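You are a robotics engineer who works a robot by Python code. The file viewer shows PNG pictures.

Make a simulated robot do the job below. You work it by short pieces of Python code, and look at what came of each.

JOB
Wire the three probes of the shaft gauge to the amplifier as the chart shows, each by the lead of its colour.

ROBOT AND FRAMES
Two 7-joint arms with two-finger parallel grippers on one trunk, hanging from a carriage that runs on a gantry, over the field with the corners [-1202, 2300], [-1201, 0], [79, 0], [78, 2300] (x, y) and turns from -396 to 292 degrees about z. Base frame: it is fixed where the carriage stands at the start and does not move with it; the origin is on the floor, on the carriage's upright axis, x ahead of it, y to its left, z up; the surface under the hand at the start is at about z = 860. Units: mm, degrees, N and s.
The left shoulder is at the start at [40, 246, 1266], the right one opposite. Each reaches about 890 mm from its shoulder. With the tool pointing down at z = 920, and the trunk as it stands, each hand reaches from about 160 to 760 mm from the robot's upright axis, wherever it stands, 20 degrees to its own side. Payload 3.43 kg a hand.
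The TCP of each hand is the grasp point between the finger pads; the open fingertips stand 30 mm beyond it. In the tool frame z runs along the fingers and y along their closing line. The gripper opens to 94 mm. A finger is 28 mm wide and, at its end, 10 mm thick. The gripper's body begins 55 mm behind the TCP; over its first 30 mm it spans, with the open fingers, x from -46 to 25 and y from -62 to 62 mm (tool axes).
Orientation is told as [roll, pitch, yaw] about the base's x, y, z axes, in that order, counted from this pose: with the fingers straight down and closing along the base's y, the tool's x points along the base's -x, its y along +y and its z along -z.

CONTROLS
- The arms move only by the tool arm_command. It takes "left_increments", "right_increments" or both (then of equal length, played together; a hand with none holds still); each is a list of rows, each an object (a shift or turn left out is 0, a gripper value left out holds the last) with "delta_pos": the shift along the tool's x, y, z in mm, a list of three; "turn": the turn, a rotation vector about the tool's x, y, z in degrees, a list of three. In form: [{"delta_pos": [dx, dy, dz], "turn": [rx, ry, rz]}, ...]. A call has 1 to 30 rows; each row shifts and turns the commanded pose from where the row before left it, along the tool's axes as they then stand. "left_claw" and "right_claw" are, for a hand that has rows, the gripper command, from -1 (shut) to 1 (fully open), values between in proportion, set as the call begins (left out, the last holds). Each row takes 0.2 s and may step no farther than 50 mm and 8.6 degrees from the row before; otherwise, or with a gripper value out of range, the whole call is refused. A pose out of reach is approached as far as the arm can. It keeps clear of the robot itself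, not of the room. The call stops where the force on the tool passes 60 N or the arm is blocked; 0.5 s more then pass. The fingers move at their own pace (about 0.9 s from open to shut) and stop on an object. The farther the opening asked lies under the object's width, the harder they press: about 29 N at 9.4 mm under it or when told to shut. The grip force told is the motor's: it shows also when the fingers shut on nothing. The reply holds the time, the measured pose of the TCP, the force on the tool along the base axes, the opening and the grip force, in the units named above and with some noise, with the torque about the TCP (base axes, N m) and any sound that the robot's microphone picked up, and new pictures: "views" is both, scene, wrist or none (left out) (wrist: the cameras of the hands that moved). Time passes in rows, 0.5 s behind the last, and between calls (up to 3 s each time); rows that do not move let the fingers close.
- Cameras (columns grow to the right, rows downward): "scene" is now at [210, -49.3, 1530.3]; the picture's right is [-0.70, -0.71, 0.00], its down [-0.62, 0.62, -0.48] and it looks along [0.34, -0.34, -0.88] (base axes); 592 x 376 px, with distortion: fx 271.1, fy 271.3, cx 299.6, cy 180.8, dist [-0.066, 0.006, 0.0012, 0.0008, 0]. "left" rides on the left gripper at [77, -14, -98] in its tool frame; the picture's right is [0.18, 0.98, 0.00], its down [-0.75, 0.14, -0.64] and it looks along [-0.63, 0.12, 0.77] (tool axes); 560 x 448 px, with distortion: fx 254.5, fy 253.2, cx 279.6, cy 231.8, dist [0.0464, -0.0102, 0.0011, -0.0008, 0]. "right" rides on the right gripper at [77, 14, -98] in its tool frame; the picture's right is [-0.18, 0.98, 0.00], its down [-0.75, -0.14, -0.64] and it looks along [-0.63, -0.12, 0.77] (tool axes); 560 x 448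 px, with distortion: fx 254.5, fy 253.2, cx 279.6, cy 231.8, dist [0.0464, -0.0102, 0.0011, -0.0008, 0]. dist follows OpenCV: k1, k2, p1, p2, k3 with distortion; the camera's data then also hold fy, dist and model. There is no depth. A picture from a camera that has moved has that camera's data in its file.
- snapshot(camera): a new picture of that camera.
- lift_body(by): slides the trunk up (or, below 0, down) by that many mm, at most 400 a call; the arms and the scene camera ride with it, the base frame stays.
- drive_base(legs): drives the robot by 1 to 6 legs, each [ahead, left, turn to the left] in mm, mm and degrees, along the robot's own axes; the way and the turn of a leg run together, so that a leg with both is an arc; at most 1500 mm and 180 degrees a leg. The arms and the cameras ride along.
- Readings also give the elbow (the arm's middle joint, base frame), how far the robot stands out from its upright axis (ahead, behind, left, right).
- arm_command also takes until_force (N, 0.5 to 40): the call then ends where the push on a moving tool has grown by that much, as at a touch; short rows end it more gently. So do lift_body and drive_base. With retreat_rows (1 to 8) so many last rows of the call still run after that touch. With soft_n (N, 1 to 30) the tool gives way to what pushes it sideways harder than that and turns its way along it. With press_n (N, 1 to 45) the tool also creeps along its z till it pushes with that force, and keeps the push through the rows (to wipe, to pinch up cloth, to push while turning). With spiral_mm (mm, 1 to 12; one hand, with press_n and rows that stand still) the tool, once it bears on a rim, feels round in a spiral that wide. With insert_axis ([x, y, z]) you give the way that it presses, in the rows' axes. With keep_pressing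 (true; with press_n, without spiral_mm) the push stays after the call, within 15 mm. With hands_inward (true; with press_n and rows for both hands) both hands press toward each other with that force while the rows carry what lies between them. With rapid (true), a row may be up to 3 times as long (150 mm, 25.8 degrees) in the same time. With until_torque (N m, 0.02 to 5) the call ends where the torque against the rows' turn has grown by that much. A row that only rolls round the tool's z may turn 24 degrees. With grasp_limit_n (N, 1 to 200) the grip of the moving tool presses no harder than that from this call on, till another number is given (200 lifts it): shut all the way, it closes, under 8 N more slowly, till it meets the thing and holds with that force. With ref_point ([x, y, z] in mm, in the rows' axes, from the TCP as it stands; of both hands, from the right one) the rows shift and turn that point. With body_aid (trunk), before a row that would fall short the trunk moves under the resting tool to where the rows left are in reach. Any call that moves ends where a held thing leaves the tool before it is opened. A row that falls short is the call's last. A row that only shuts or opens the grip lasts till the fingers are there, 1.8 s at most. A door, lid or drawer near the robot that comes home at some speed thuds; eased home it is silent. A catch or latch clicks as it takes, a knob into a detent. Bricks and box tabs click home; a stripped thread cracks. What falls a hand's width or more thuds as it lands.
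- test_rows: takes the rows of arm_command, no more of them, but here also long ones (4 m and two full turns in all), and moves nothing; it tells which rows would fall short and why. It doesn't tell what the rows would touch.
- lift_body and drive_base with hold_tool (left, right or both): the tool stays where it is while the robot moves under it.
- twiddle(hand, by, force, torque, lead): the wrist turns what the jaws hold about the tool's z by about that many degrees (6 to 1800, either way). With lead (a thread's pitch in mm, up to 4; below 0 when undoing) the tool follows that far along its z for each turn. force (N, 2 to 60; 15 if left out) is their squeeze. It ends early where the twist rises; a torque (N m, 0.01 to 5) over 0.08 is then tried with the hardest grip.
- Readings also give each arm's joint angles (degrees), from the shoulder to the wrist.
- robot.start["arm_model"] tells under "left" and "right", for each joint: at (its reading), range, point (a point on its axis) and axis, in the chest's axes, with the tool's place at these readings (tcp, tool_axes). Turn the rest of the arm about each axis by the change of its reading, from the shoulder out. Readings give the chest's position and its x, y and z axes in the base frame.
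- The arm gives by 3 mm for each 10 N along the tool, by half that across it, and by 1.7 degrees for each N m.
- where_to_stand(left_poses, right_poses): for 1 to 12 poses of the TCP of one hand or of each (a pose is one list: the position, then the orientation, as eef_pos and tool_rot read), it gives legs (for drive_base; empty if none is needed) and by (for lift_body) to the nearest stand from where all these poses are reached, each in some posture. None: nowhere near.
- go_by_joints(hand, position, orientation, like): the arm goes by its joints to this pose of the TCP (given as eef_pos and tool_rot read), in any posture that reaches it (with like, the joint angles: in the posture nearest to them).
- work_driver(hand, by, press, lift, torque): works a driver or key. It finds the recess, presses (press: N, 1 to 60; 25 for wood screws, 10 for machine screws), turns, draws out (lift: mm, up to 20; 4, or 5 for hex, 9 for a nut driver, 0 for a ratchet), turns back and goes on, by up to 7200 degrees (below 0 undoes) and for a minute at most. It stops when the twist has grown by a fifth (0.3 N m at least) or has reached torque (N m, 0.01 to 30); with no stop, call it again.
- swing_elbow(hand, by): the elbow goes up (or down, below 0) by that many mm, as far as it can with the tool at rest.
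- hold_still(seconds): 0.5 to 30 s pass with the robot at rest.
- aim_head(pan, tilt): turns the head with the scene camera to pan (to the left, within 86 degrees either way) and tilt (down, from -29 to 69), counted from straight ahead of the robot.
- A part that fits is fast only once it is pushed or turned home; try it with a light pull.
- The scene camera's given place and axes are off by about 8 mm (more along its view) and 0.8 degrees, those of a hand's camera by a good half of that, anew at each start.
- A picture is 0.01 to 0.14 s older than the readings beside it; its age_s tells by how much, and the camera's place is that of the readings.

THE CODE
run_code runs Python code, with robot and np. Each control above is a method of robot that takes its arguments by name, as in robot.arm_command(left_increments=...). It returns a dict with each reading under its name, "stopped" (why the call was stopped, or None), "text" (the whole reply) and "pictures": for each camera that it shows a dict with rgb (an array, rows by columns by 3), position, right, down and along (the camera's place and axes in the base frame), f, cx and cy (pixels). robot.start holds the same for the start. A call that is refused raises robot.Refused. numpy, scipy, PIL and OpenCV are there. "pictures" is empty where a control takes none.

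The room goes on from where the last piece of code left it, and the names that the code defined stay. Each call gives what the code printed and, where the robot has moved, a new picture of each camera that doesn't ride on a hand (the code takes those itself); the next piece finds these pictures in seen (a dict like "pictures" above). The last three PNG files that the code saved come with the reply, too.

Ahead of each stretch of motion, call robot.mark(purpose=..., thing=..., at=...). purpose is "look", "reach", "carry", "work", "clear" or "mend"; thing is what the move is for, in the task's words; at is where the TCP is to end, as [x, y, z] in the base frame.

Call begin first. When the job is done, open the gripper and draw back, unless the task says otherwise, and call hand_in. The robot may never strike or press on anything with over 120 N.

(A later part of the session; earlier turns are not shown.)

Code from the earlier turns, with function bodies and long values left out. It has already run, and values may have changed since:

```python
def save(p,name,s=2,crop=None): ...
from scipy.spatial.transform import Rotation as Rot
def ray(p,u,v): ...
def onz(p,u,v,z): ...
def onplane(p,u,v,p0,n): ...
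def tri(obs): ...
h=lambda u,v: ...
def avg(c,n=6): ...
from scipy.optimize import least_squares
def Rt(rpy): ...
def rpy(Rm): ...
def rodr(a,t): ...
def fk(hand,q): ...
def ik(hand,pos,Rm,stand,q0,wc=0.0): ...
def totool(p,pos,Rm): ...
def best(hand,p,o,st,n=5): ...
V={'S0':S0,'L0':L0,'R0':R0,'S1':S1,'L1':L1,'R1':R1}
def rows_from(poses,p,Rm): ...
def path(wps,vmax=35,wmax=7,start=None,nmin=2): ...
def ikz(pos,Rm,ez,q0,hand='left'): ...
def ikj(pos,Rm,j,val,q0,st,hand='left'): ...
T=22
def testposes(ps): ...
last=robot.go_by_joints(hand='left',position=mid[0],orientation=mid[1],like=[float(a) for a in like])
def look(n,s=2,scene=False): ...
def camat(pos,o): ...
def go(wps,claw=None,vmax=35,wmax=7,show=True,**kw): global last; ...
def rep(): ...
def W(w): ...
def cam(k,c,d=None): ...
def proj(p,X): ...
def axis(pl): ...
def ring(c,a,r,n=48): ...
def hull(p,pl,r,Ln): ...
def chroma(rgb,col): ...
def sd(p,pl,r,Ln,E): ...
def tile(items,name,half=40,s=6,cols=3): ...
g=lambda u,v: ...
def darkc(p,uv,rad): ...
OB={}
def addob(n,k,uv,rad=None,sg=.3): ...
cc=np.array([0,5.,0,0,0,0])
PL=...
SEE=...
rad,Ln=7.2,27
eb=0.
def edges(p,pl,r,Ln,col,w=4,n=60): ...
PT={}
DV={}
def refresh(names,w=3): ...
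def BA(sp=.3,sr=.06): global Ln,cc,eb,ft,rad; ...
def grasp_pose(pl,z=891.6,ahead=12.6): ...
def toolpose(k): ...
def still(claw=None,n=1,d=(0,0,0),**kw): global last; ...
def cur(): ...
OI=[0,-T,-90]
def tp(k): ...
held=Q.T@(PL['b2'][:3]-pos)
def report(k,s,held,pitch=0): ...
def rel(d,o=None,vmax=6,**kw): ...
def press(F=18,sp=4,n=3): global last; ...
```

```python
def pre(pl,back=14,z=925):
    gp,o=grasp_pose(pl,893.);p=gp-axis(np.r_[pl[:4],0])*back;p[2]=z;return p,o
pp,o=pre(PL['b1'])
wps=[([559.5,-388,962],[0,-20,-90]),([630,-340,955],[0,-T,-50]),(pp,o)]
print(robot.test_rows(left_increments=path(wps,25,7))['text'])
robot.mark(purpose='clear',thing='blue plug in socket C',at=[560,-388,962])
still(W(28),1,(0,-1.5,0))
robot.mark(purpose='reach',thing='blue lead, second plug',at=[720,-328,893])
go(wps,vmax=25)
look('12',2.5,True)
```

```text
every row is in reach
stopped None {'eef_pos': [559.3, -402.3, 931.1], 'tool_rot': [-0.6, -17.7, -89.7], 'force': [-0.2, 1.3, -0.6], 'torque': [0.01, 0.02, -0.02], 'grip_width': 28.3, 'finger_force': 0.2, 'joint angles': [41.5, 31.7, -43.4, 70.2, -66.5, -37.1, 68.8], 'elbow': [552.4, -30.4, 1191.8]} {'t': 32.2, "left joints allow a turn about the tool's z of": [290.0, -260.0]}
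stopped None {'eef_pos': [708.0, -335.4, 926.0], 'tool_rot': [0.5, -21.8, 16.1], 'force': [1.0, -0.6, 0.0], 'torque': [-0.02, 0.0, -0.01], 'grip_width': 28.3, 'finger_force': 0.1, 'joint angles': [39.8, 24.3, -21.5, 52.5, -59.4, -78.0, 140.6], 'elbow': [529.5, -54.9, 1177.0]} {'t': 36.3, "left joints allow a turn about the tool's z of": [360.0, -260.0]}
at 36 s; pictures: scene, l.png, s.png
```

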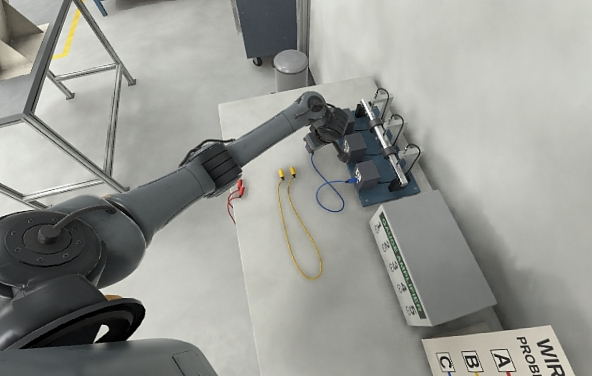

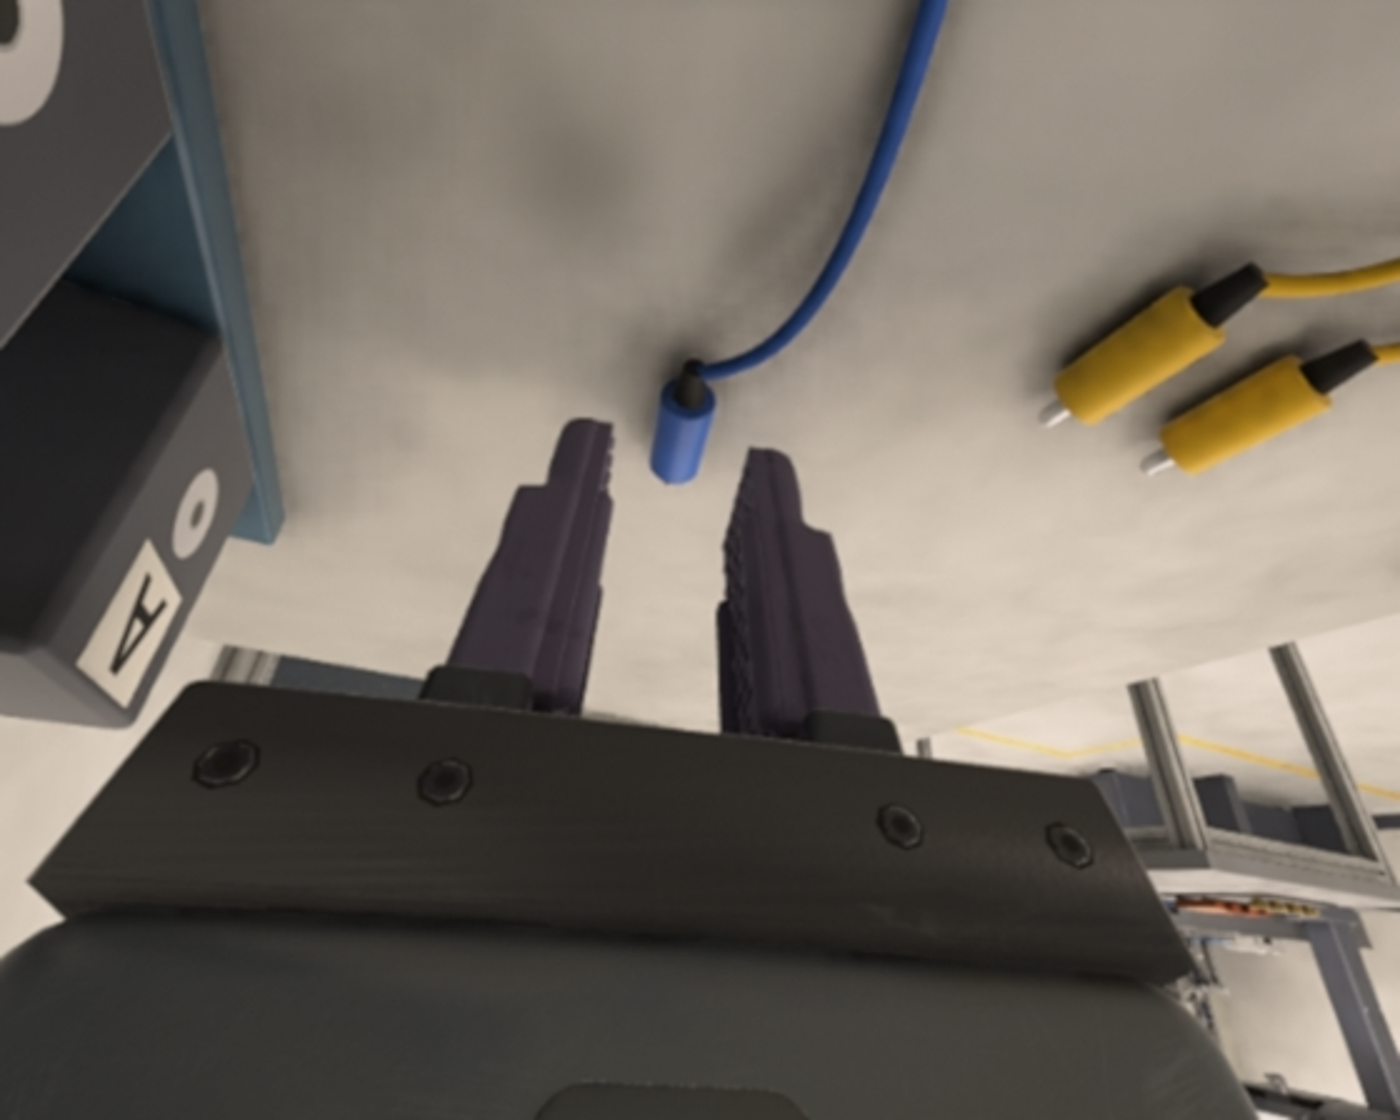

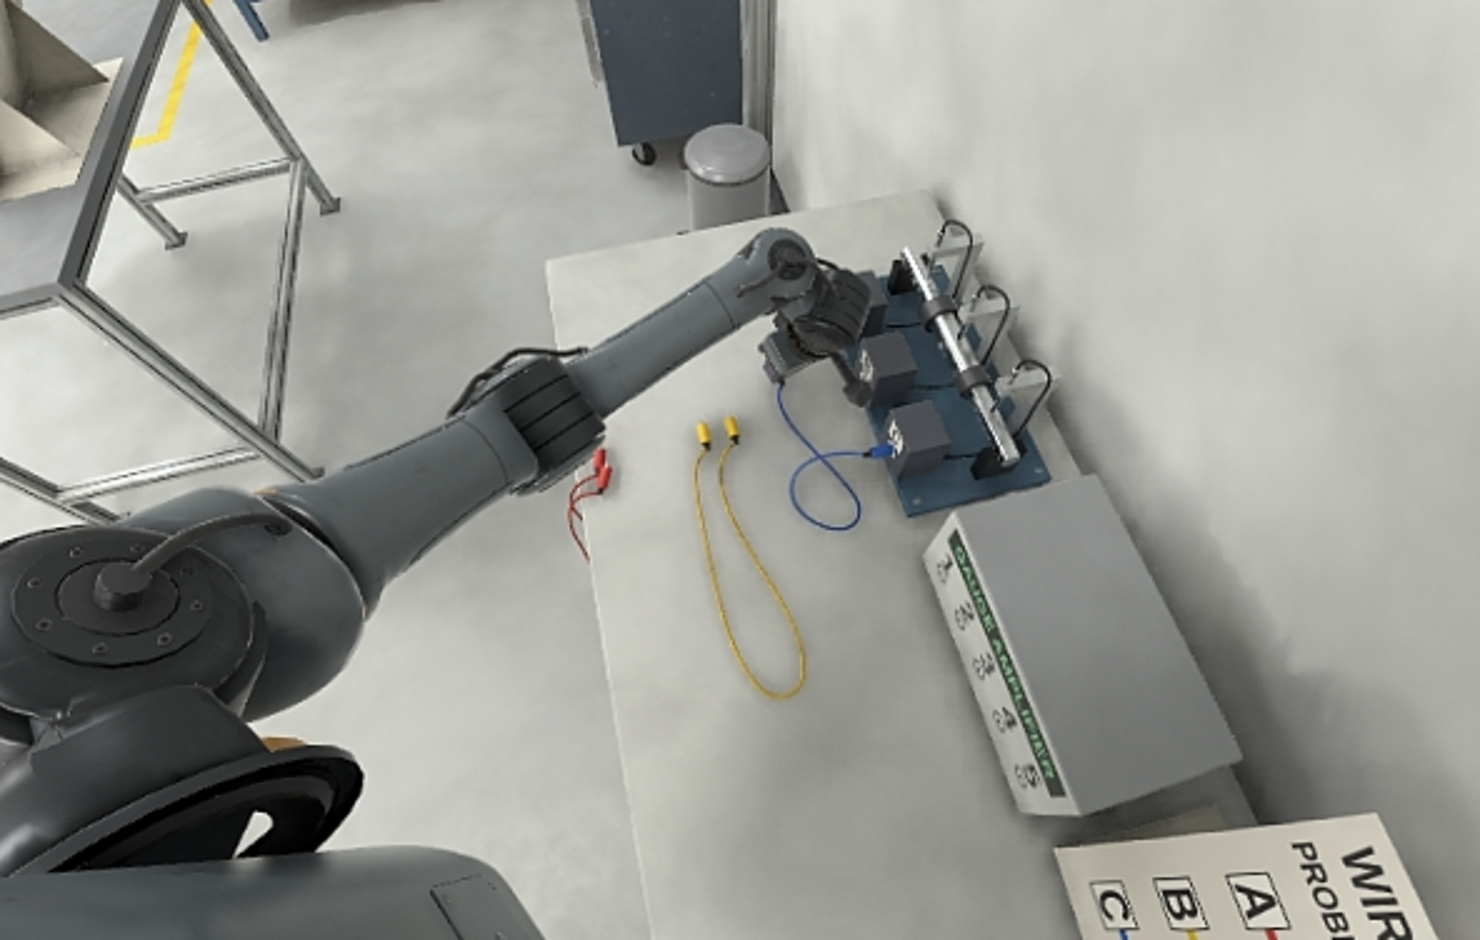

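```python
def fitflat(k,pl0,col,z=866.0):
    p=cam(k,cc,DV.get(k));pl=np.array(pl0,float);pl[2]=z;pl[4]=0
    for w in (5,3,2.5):
        E=edges(p,pl,rad,Ln,col,w)
        s=least_squares(lambda x:sd(p,np.r_[x[:2],z,x[2],0],rad,Ln,E)-eb,[pl[0],pl[1],pl[3]],loss='soft_l1',f_scale=.5)
        pl=np.r_[s.x[:2],z,s.x[2],0]
    print('fit',pl,len(E),round(float(s.fun.std()),2))
    tile([(p,proj(p,pl[:3])[0],[hull(p,pl,rad,Ln)[0]],E)],'a.png',45,8,1)
    return pl
fitflat('L12',PL['y1'],'y');pl=fitflat('L12',PL['b1'],'b')
assert np.linalg.norm(pl[:2]-PL['b1'][:2])<5
def descend(pl,ahead=13.2,z=893.):
    gp,o=grasp_pose(pl,z,ahead)
    go([(gp+[0,0,14],o),(gp,o)],vmax=7,wmax=2,until_force=3)
descend(np.r_[pl[:3],16.4,0])
look('13',2.5)
def inhand(k,pl,col):
    pl=fitflat(k,pl,col);pos,Q=tp(k);Rz=Rot.from_euler('z',rpy(Q)[2],degrees=True).as_matrix()
    print('tcp',pos,rpy(Q),'plug in yaw frame',Rz.T@(pl[:3]-pos));hd=Q.T@(pl[:3]-pos);hd[1]=0;return hd
held=inhand('L13',pl,'b')
```

```text
fit [ 660.3 -245.   866.     0.     0. ] 37 0.23
fit [ 733.6 -324.5  866.    16.9    0. ] 49 0.23
stopped stopped in row 7 (left hand): the force on the tool changed by as much as was asked; the commanded pose now lies on the row's line, as far along as the tool got {'eef_pos': [718.9, -327.3, 892.6], 'tool_rot': [-0.2, -22.0, 16.3], 'force': [-0.3, -0.3, 0.3], 'torque': [0.0, -0.01, 0.03], 'grip_width': 28.3, 'finger_force': 0.3, 'joint angles': [39.9, 25.9, -27.9, 48.4, -50.3, -70.8, 135.5], 'elbow': [531.8, -47.9, 1180.7]} {'t': 38.9, "left joints allow a turn about the tool's z of": [360.0, -250.0]}
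fit [ 731.9 -324.9  866.    16.9    0. ] 48 0.35
tcp [ 719.7 -327.8  892.2] [ -0.2 -22.   16.3] plug in yaw frame [ 12.6  -0.6 -26.2]
at 39 s; pictures: scene, l.png, a.png
```

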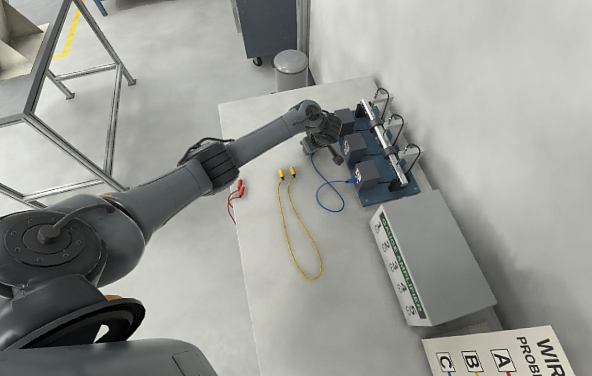

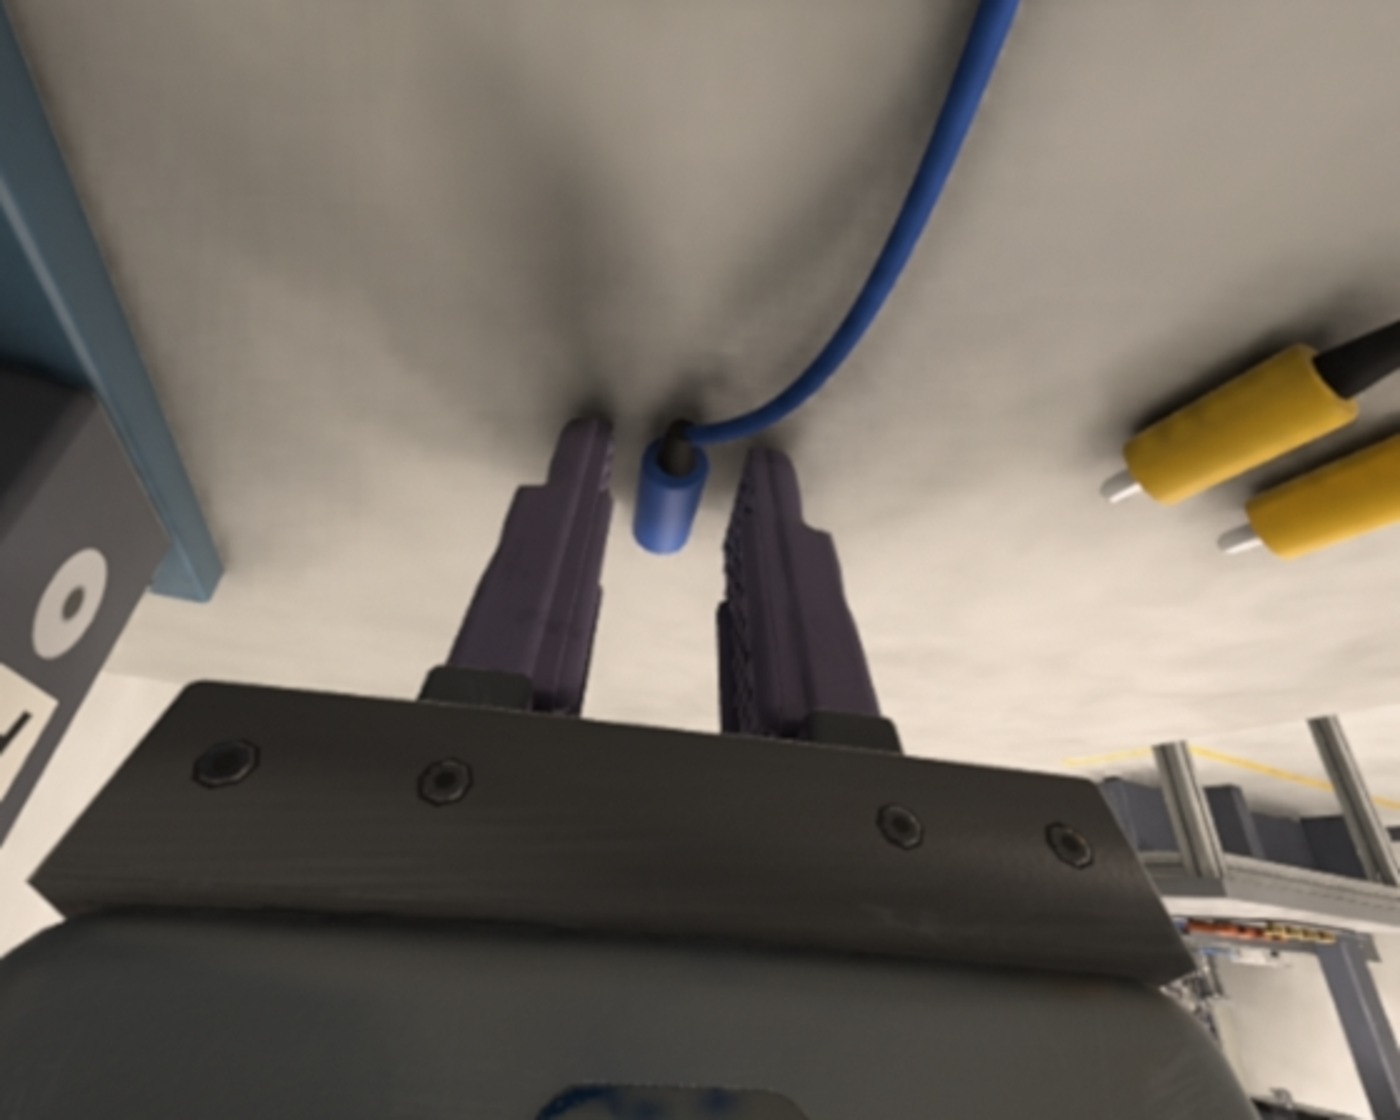

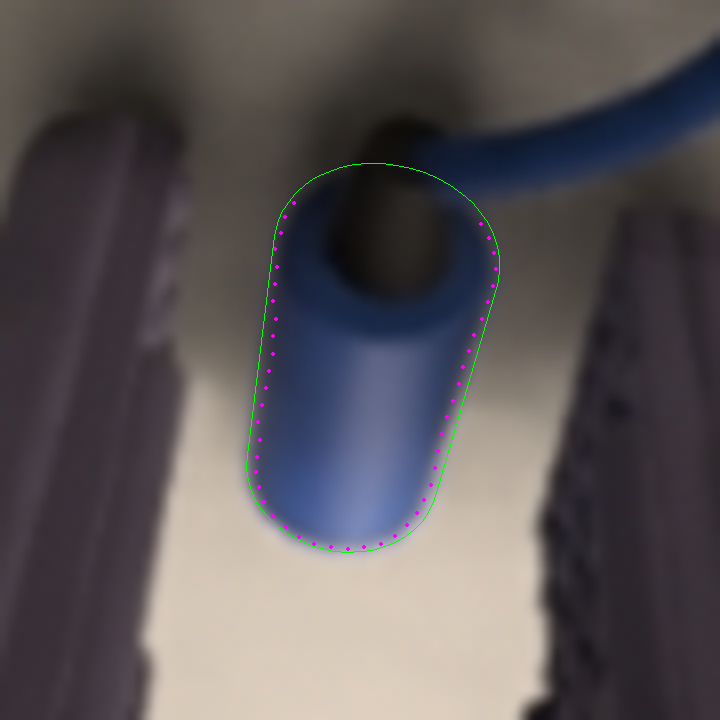

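```python
addob('1','L3',g(281,324),5);addob('2','L3',g(111,273),6)
s1=onplane(cam('L3',cc,DV['L3']),*OB['1']['L3'][0],[0,-429.3,0],[0,1,0]);s2=onplane(cam('L3',cc,DV['L3']),*OB['2']['L3'][0],[0,-429.3,0],[0,1,0]);print(s1,s2)
still(-1,2,(0,0,.3))
assert 11<last['left_grip_width']<15
tz=s1[2]+26.4
robot.mark(purpose='carry',thing='blue lead, plug to amplifier channel 1',at=[float(s1[0]),-403,float(tz)])
go([([714,-326,925],[0,-T,12]),([590,-305,955],[0,-T,-55]),([440,-335,942],[0,-T,-88]),([s1[0]+2,-362,tz+1],OI),([s1[0],-379,tz],OI)],vmax=28)
look('14',2.5,True)
d=report('L14',s1,held)
```

```text
[ 390.7 -429.3  903.4] [ 334.7 -429.3  903.4]
stopped None {'eef_pos': [718.9, -327.2, 892.7], 'tool_rot': [-0.2, -22.1, 16.3], 'force': [-0.6, -0.3, 0.3], 'torque': [0.03, -0.02, -0.01], 'grip_width': 13.4, 'finger_force': 28.9, 'joint angles': [39.9, 25.9, -27.9, 48.4, -50.3, -70.8, 135.5], 'elbow': [531.8, -47.9, 1180.7]} {'t': 39.9, "left joints allow a turn about the tool's z of": [360.0, -250.0]}
stopped None {'eef_pos': [390.6, -378.2, 933.2], 'tool_rot': [0.0, -21.9, -90.1], 'force': [-0.8, 0.1, -0.6], 'torque': [-0.02, 0.05, 0.01], 'grip_width': 13.4, 'finger_force': 29.5, 'joint angles': [28.0, 26.1, -44.0, 94.8, -65.9, -55.0, 83.7], 'elbow': [502.6, -3.2, 1133.9]} {'t': 44.5, "left joints allow a turn about the tool's z of": [310.0, -210.0]}
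tcp [ 390.1 -378.2  933. ] plug [ 390.  -390.7  906.7  -90.1   -0.1] tip [ 390.  -413.4  906.7] socket-tip [  0.7 -15.9  -3.3]
at 44 s; pictures: scene, l.png, s.png, a.png
```

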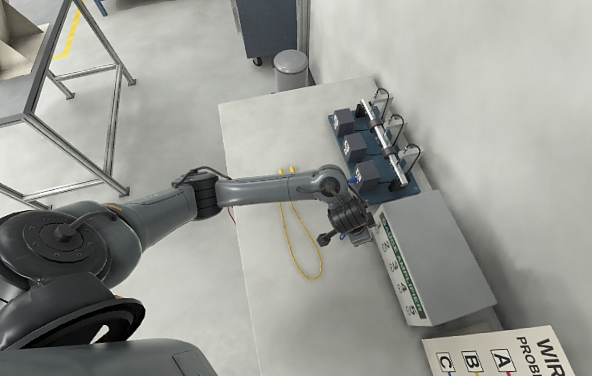

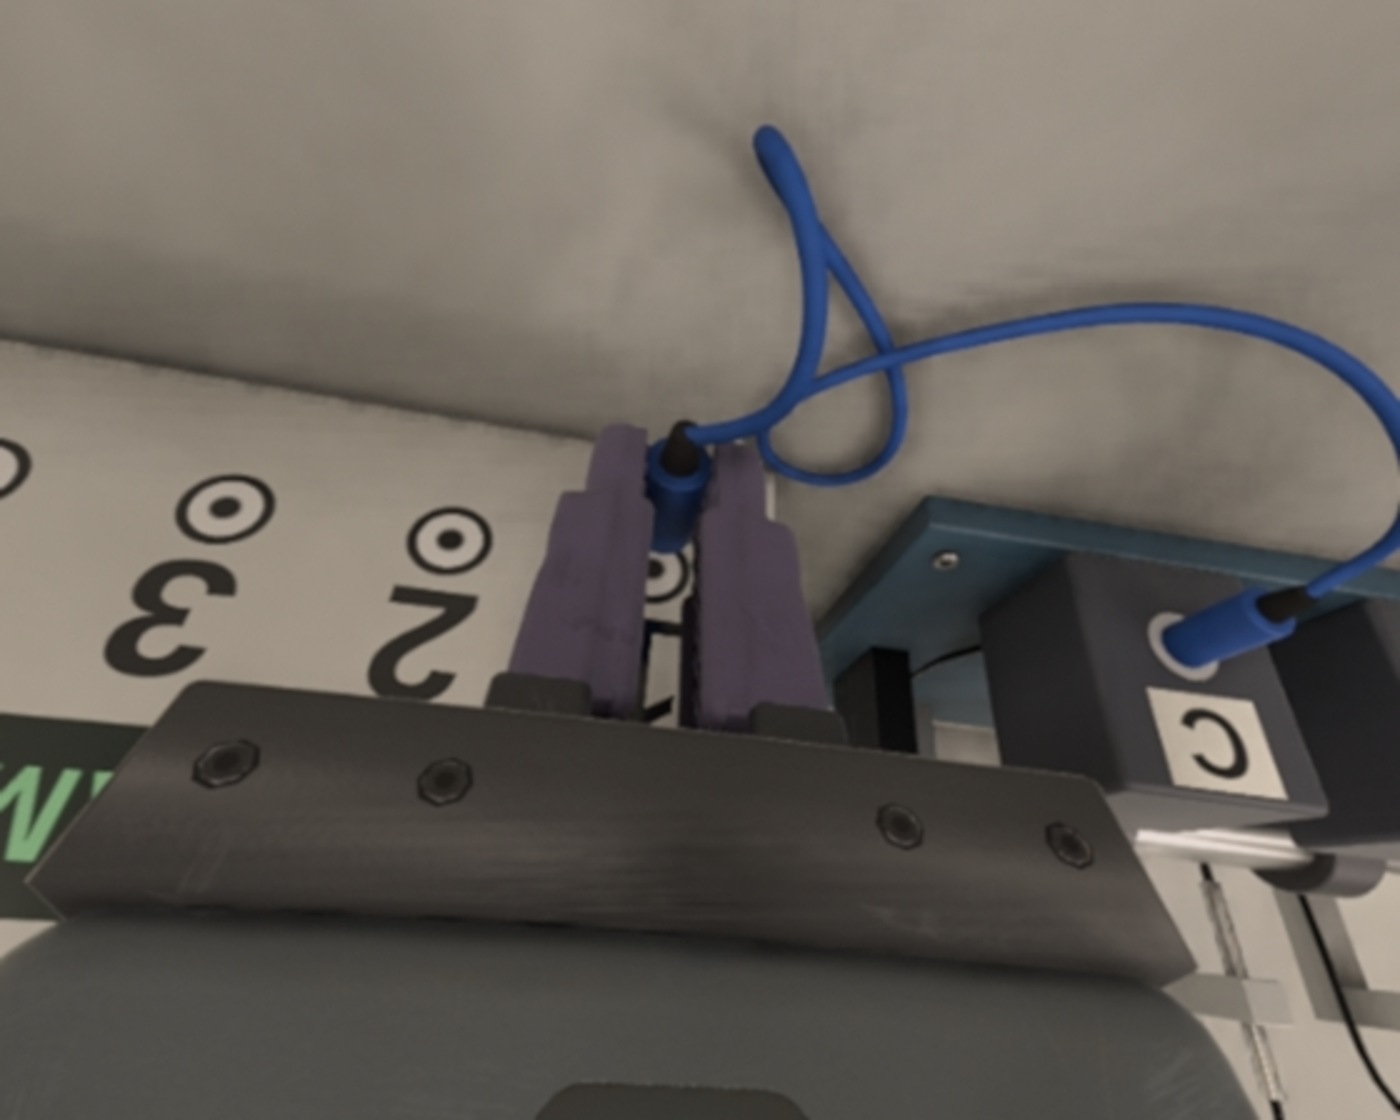

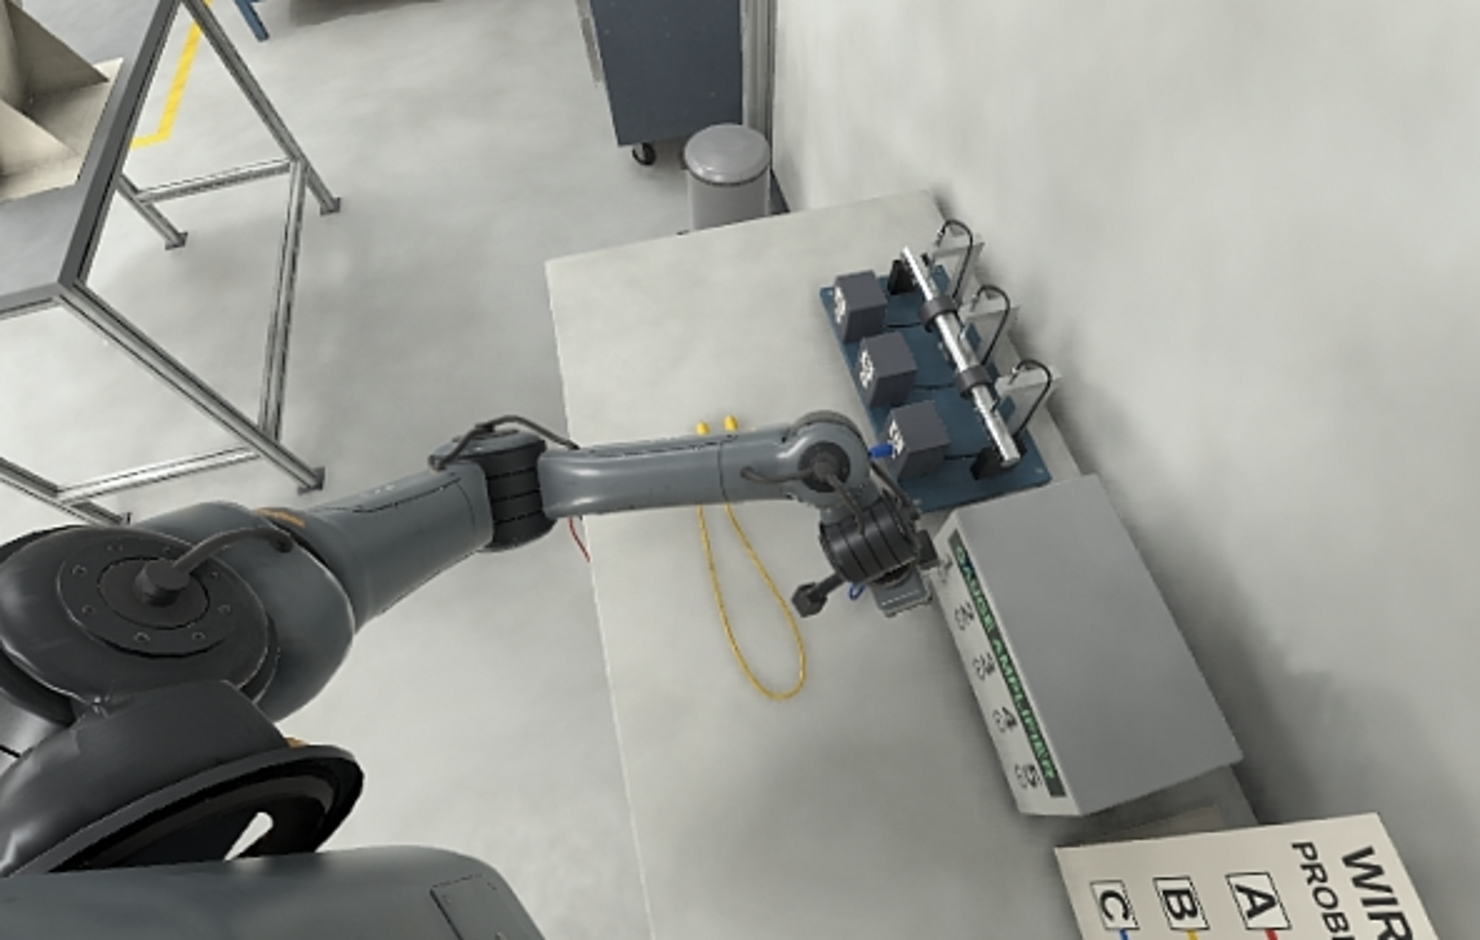

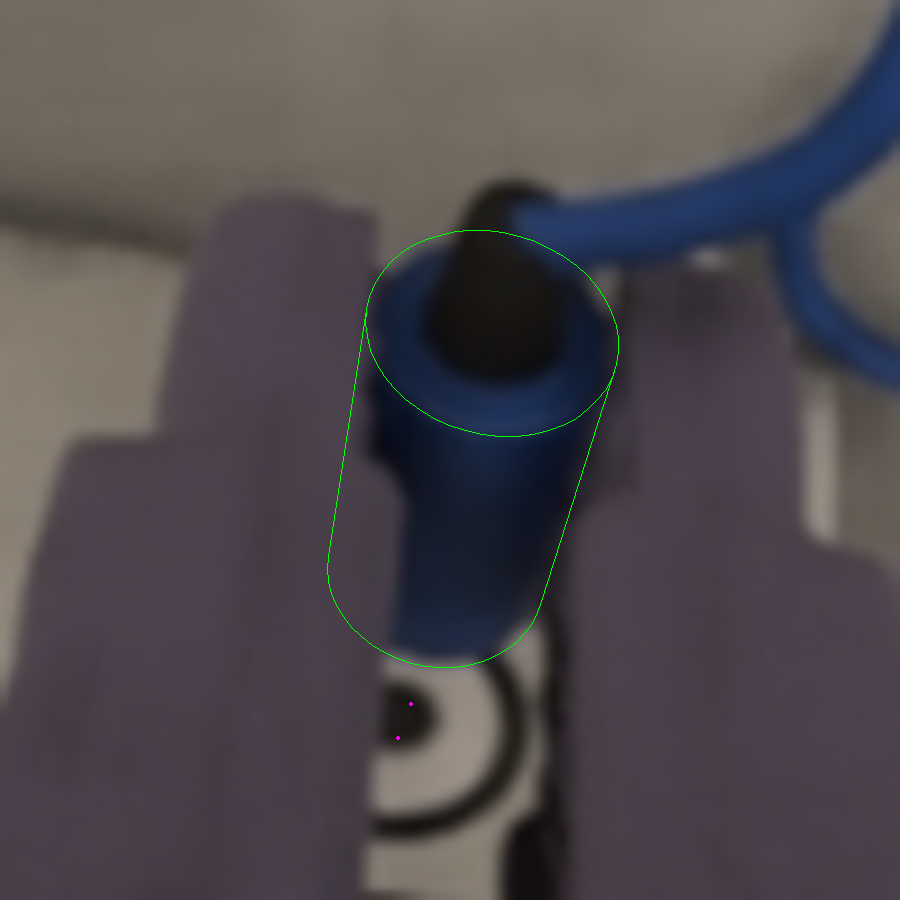

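```python
def tile2uv(k,held,x,y):
    pos,Q=tp(k);c=proj(cam(k,cc,DV.get(k)),pos+Q@held)[0]
    return (int(c[0])-50+(x+.5)/9-.5,int(c[1])-50+(y+.5)/9-.5)
addob('1','L14',tile2uv('L14',held,398,717),None,.4);addob('2','L14',g(450,540),7);addob('3','L14',g(225,508),8)
addob('sR','L14',g(945,560),None,.6)
addob('A','L13',g(72,603),5);addob('A','L12',g(197,514),3.5)
addob('B','L9',g(1029,605),7);addob('A','L9',g(1366,654),7);addob('sR','L9',g(441,464),None,.6);addob('ampb','L9',g(188,354),None,.8)
addob('B','L11',g(1070,594),7);addob('sR','L11',g(434,443),None,.6);addob('ampb','L11',g(166,319),None,.8)
for n in ('b1','y1','y2'): SEE[n].append('L12')
for n in ('b1','y1'): SEE[n].append('L13')
refresh(['b1','y1','y2'],3);res=BA(.6,.06)
print({k:round(float(np.sqrt((v**2).mean())),1) for k,v in res.items() if np.sqrt((v**2).mean())>.7})
print(DV);print(PT);print(PL)
pos,Q=tp('L13');held=Q.T@(PL['b1'][:3]-pos);held[1]=0;print(held)
d=report('L14',PT['1'],held)
print(onplane(cam('L14',cc,DV['L14']),*OB['3']['L14'][0],PT['2'],[0,1,0]))
```

```text
cc [ 1.6   5.83  1.26 -0.12 -0.24 -0.08] +- [0.51 0.27 0.93 0.07 0.09 0.09] rad,Ln,eb [ 7.53 27.54 -0.5 ] ft [ 13.82 -13.31  29.98   0.76] cost 57.789700005112806
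{'prior': 0.8, 'dL1': 0.8, 'dL4': 1.0, ('ampb', 'L3'): 0.8}
{'L0': array([-0.1, -0.2,  0. ,  0. ,  0. ,  0. ]), 'L1': array([ 0.3,  0.3,  0.5, -0.1,  0. , -0. ]), 'L3': array([-0.2, -0.5,  0.5,  0. , -0. ,  0. ]), 'L4': array([-0.3,  0.2,  1.4,  0. , -0. , -0. ]), 'L5': array([ 0.1,  0. , -0. , -0. , -0. ,  0. ]), 'L6': array([-0.2,  0.2, -0.5,  0. ,  0. ,  0. ]), 'L8': array([ 0.2, -0.7, -0.3,  0. , -0. ,  0. ]), 'L11': array([-0.2,  0.2, -0.2,  0. ,  0. , -0. ]), 'L12': array([-0.4,  0.3, -0.8, -0. ,  0. ,  0. ]), 'L13': array([ 0.1,  0.1,  0.3,  0. , -0. , -0. ]), 'L14': array([ 0.6,  0.2, -0.5, -0. ,  0. , -0. ]), 'L9': array([ 0.3,  0.2, -0. , -0. ,  0. ,  0. ])}
{'C': array([ 558.4, -428.6,  904.2]), 'B': array([ 667.9, -428.6,  904.2]), 'A': array([ 777. , -428.4,  904.2]), 'sR': array([ 492.3, -446. ,  874.4]), 'cA': array([ 854.2, -429.2,  872.3]), 'cAb': array([ 859.3, -431. ,  858.4]), 'ampb': array([ 426.7, -430.3,  862.1]), '1': array([ 390.5, -429.5,  903.9]), '2': array([ 334.2, -429.8,  903.7])}
{'b1': array([ 731.8, -324.8,  866.4,   16.7,   -0.8]), 'b2': array([ 721.6, -289.3,  866.1,   16.9,   -0.3]), 'y1': array([ 659.3, -245.7,  866.2,    0.3,   -0.3]), 'y2': array([ 659.2, -206.9,  866. ,    0.2,   -0. ])}
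[-1.7  0.  28.8]
tcp [ 390.7 -377.9  932.4] plug [ 390.6 -390.2  906.3  -90.1   -0.1] tip [ 390.6 -413.   906.3] socket-tip [ -0.1 -16.5  -2.4]
[ 278.2 -429.8  903.7]
at 44 s; pictures: a.png
```

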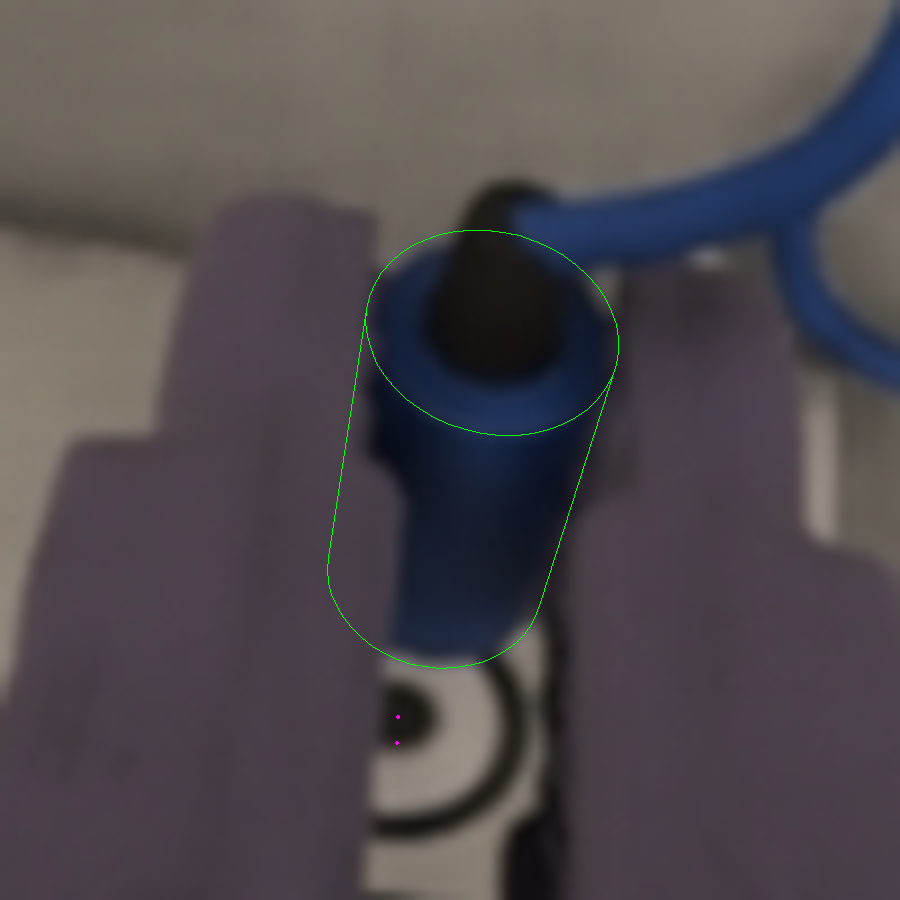

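```python
held=held+Rt(OI).T@np.array([0,0,-.4])
PT['3']=np.array([278.2,-429.8,903.7]);PT['4']=np.array([222.1,-429.8,903.7]);PT['5']=np.array([166,-429.8,903.7])
def locate(k,names,rad_=7):
    p=cam(k,cc);obs=[(n,darkc(V[k],proj(p,PT[n])[0],rad_)) for n in names]
    s=least_squares(lambda d:np.r_[d[:3]/.6,d[3:]/.06,np.ravel([(proj(cam(k,cc,d),PT[n])[0]-uv)/.3 for n,uv in obs])],np.zeros(6))
    DV[k]=s.x;print('locate',s.x[:3],s.fun[6:]*.3)
rel([0,-12.5,-1.9],OI)
look('15',2.5);locate('L15',['2','3']);d=report('L15',PT['1'],held)
```

```text
stopped None {'eef_pos': [392.3, -391.1, 929.1], 'tool_rot': [0.0, -22.0, -90.0], 'force': [0.0, -0.3, 0.1], 'torque': [0.04, -0.02, 0.03], 'grip_width': 13.3, 'finger_force': 29.1, 'joint angles': [29.3, 24.7, -44.6, 91.8, -64.2, -54.6, 81.7], 'elbow': [498.6, -14.3, 1135.9]} {'t': 45.5, "left joints allow a turn about the tool's z of": [310.0, -210.0]}
locate [-0.8  0.3  0.2] [-0.1 -0.  -0.1 -0. ]
tcp [ 391.5 -391.1  929. ] plug [ 391.5 -403.4  902.5  -90.    -0.1] tip [ 391.5 -426.2  902.5] socket-tip [-1.  -3.3  1.4]
at 46 s; pictures: scene, l.png, a.png
```

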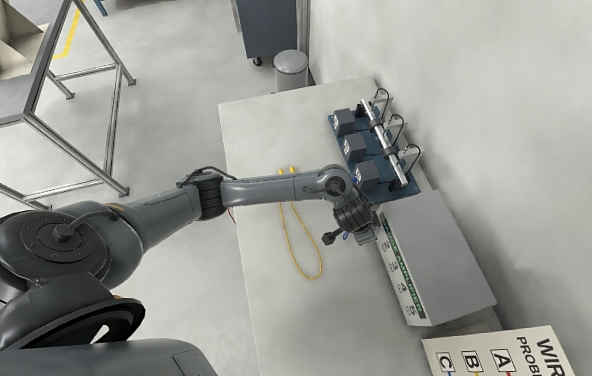

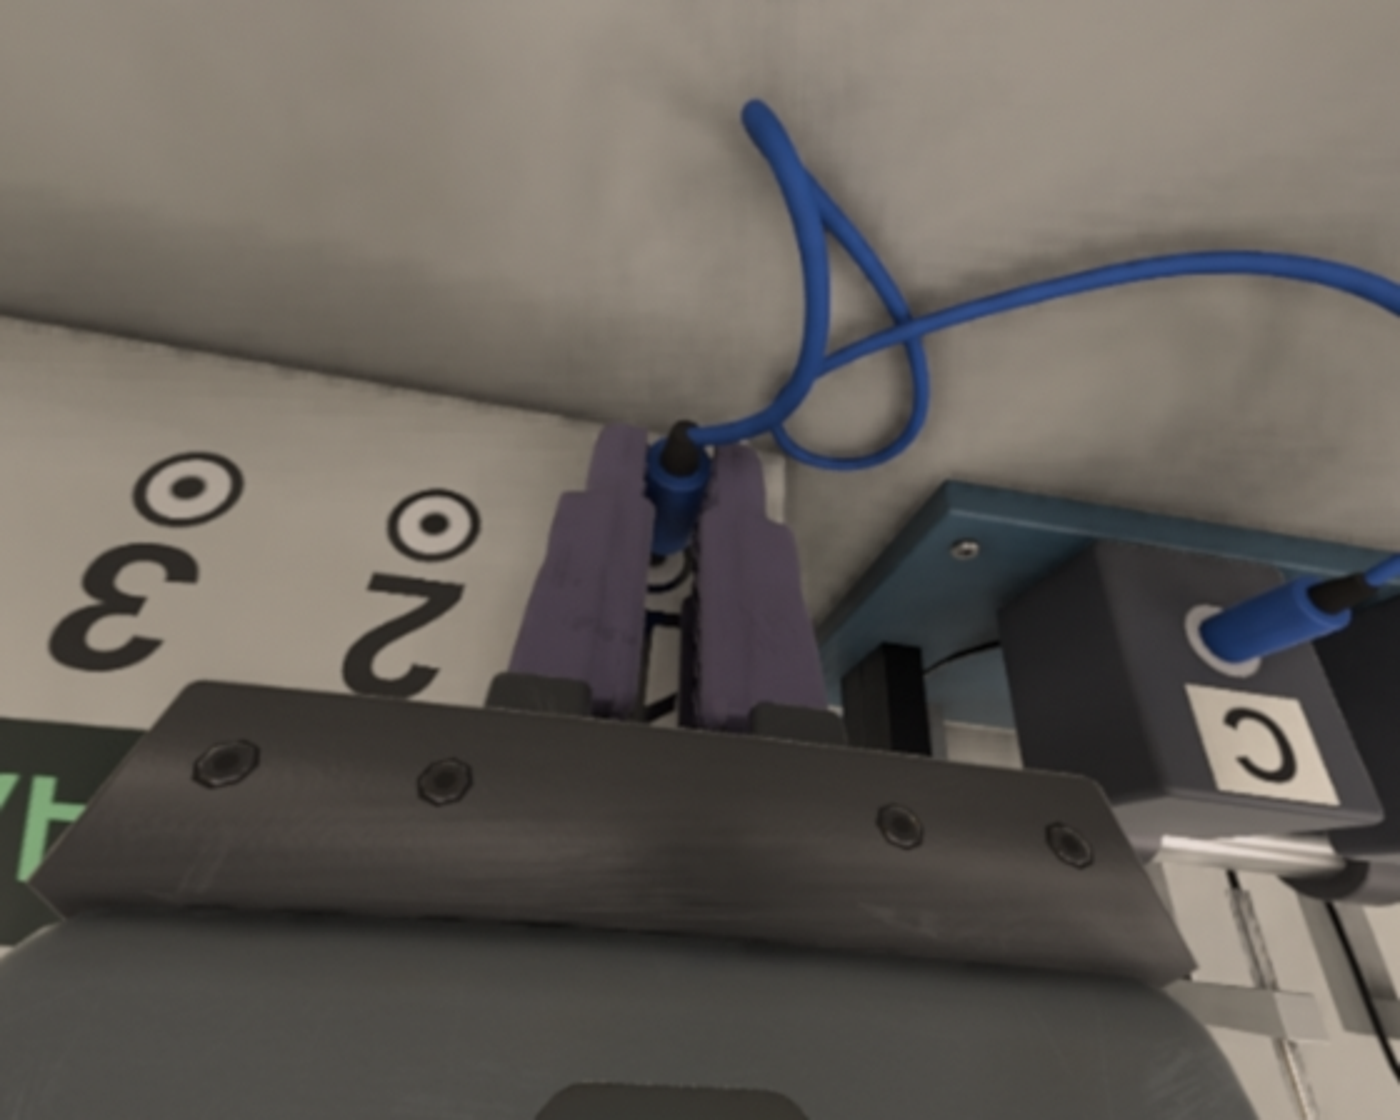

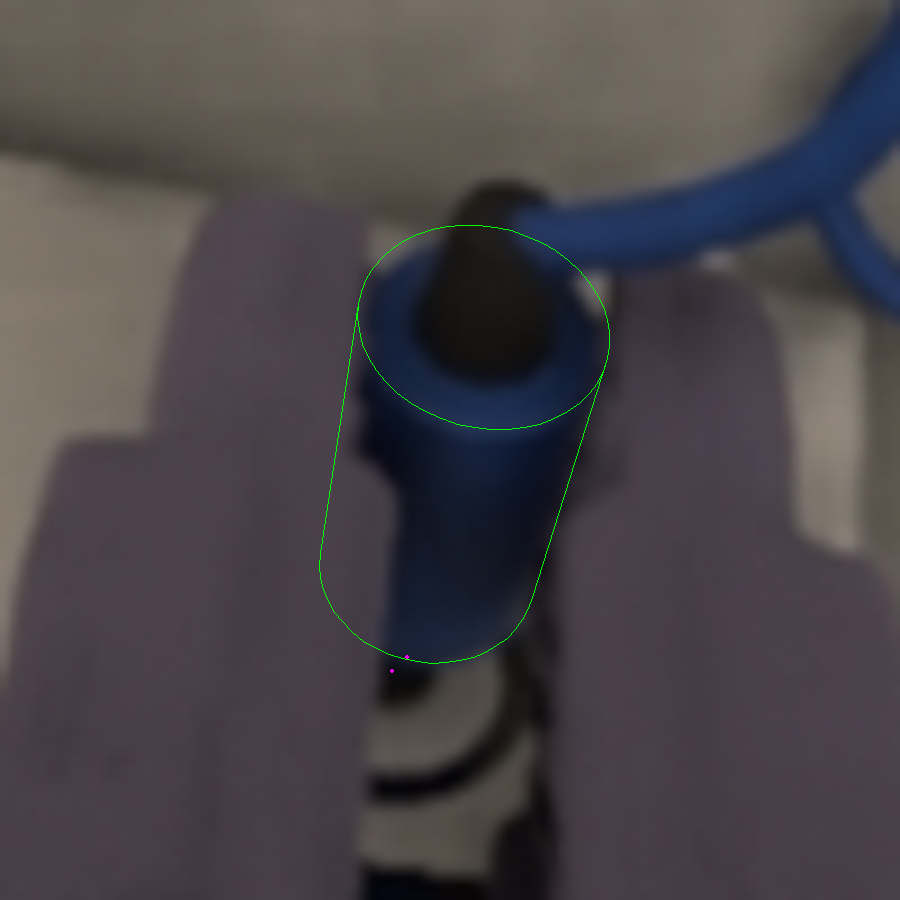

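```python
def push(d,F=16,extra=19):
    global last
    Q=cur()[1];ds=[np.array([d[0],-1.,d[2]])]+[np.array([0,-2.,0])]*int(round((-d[1]-1+extra)/2))
    last=robot.arm_command(left_increments=[{'delta_pos':[float(a) for a in Q.T@x]} for x in ds],until_force=F);rep()
robot.mark(purpose='work',thing='blue plug, press into amplifier channel 1',at=[390.5,-404,930])
push(d*[.8,1,.8])
look('16',2.5);locate('L16',['2','3']);d=report('L16',PT['1'],held)
```

```text
stopped stopped in row 12 (left hand): the force on the tool changed by as much as was asked; the commanded pose now lies on the row's line, as far along as the tool got {'eef_pos': [391.0, -404.1, 931.0], 'tool_rot': [0.0, -21.0, -90.1], 'force': [1.0, 6.7, 0.5], 'torque': [0.18, -0.05, 0.03], 'grip_width': 13.3, 'finger_force': 29.1, 'joint angles': [31.3, 22.4, -44.5, 88.4, -65.7, -54.9, 81.7], 'elbow': [493.8, -28.1, 1135.7]} {'t': 48.4, "left joints allow a turn about the tool's z of": [310.0, -200.0], 'heard': 'snap'}
locate [-0.8  0.3  0.2] [-0.  0. -0. -0.]
tcp [ 390.4 -403.8  930.5] plug [ 390.4 -415.7  903.8  -90.1   -1. ] tip [ 390.3 -438.5  903.4] socket-tip [0.2 8.9 0.5]
at 48 s; pictures: scene, l.png, a.png
```

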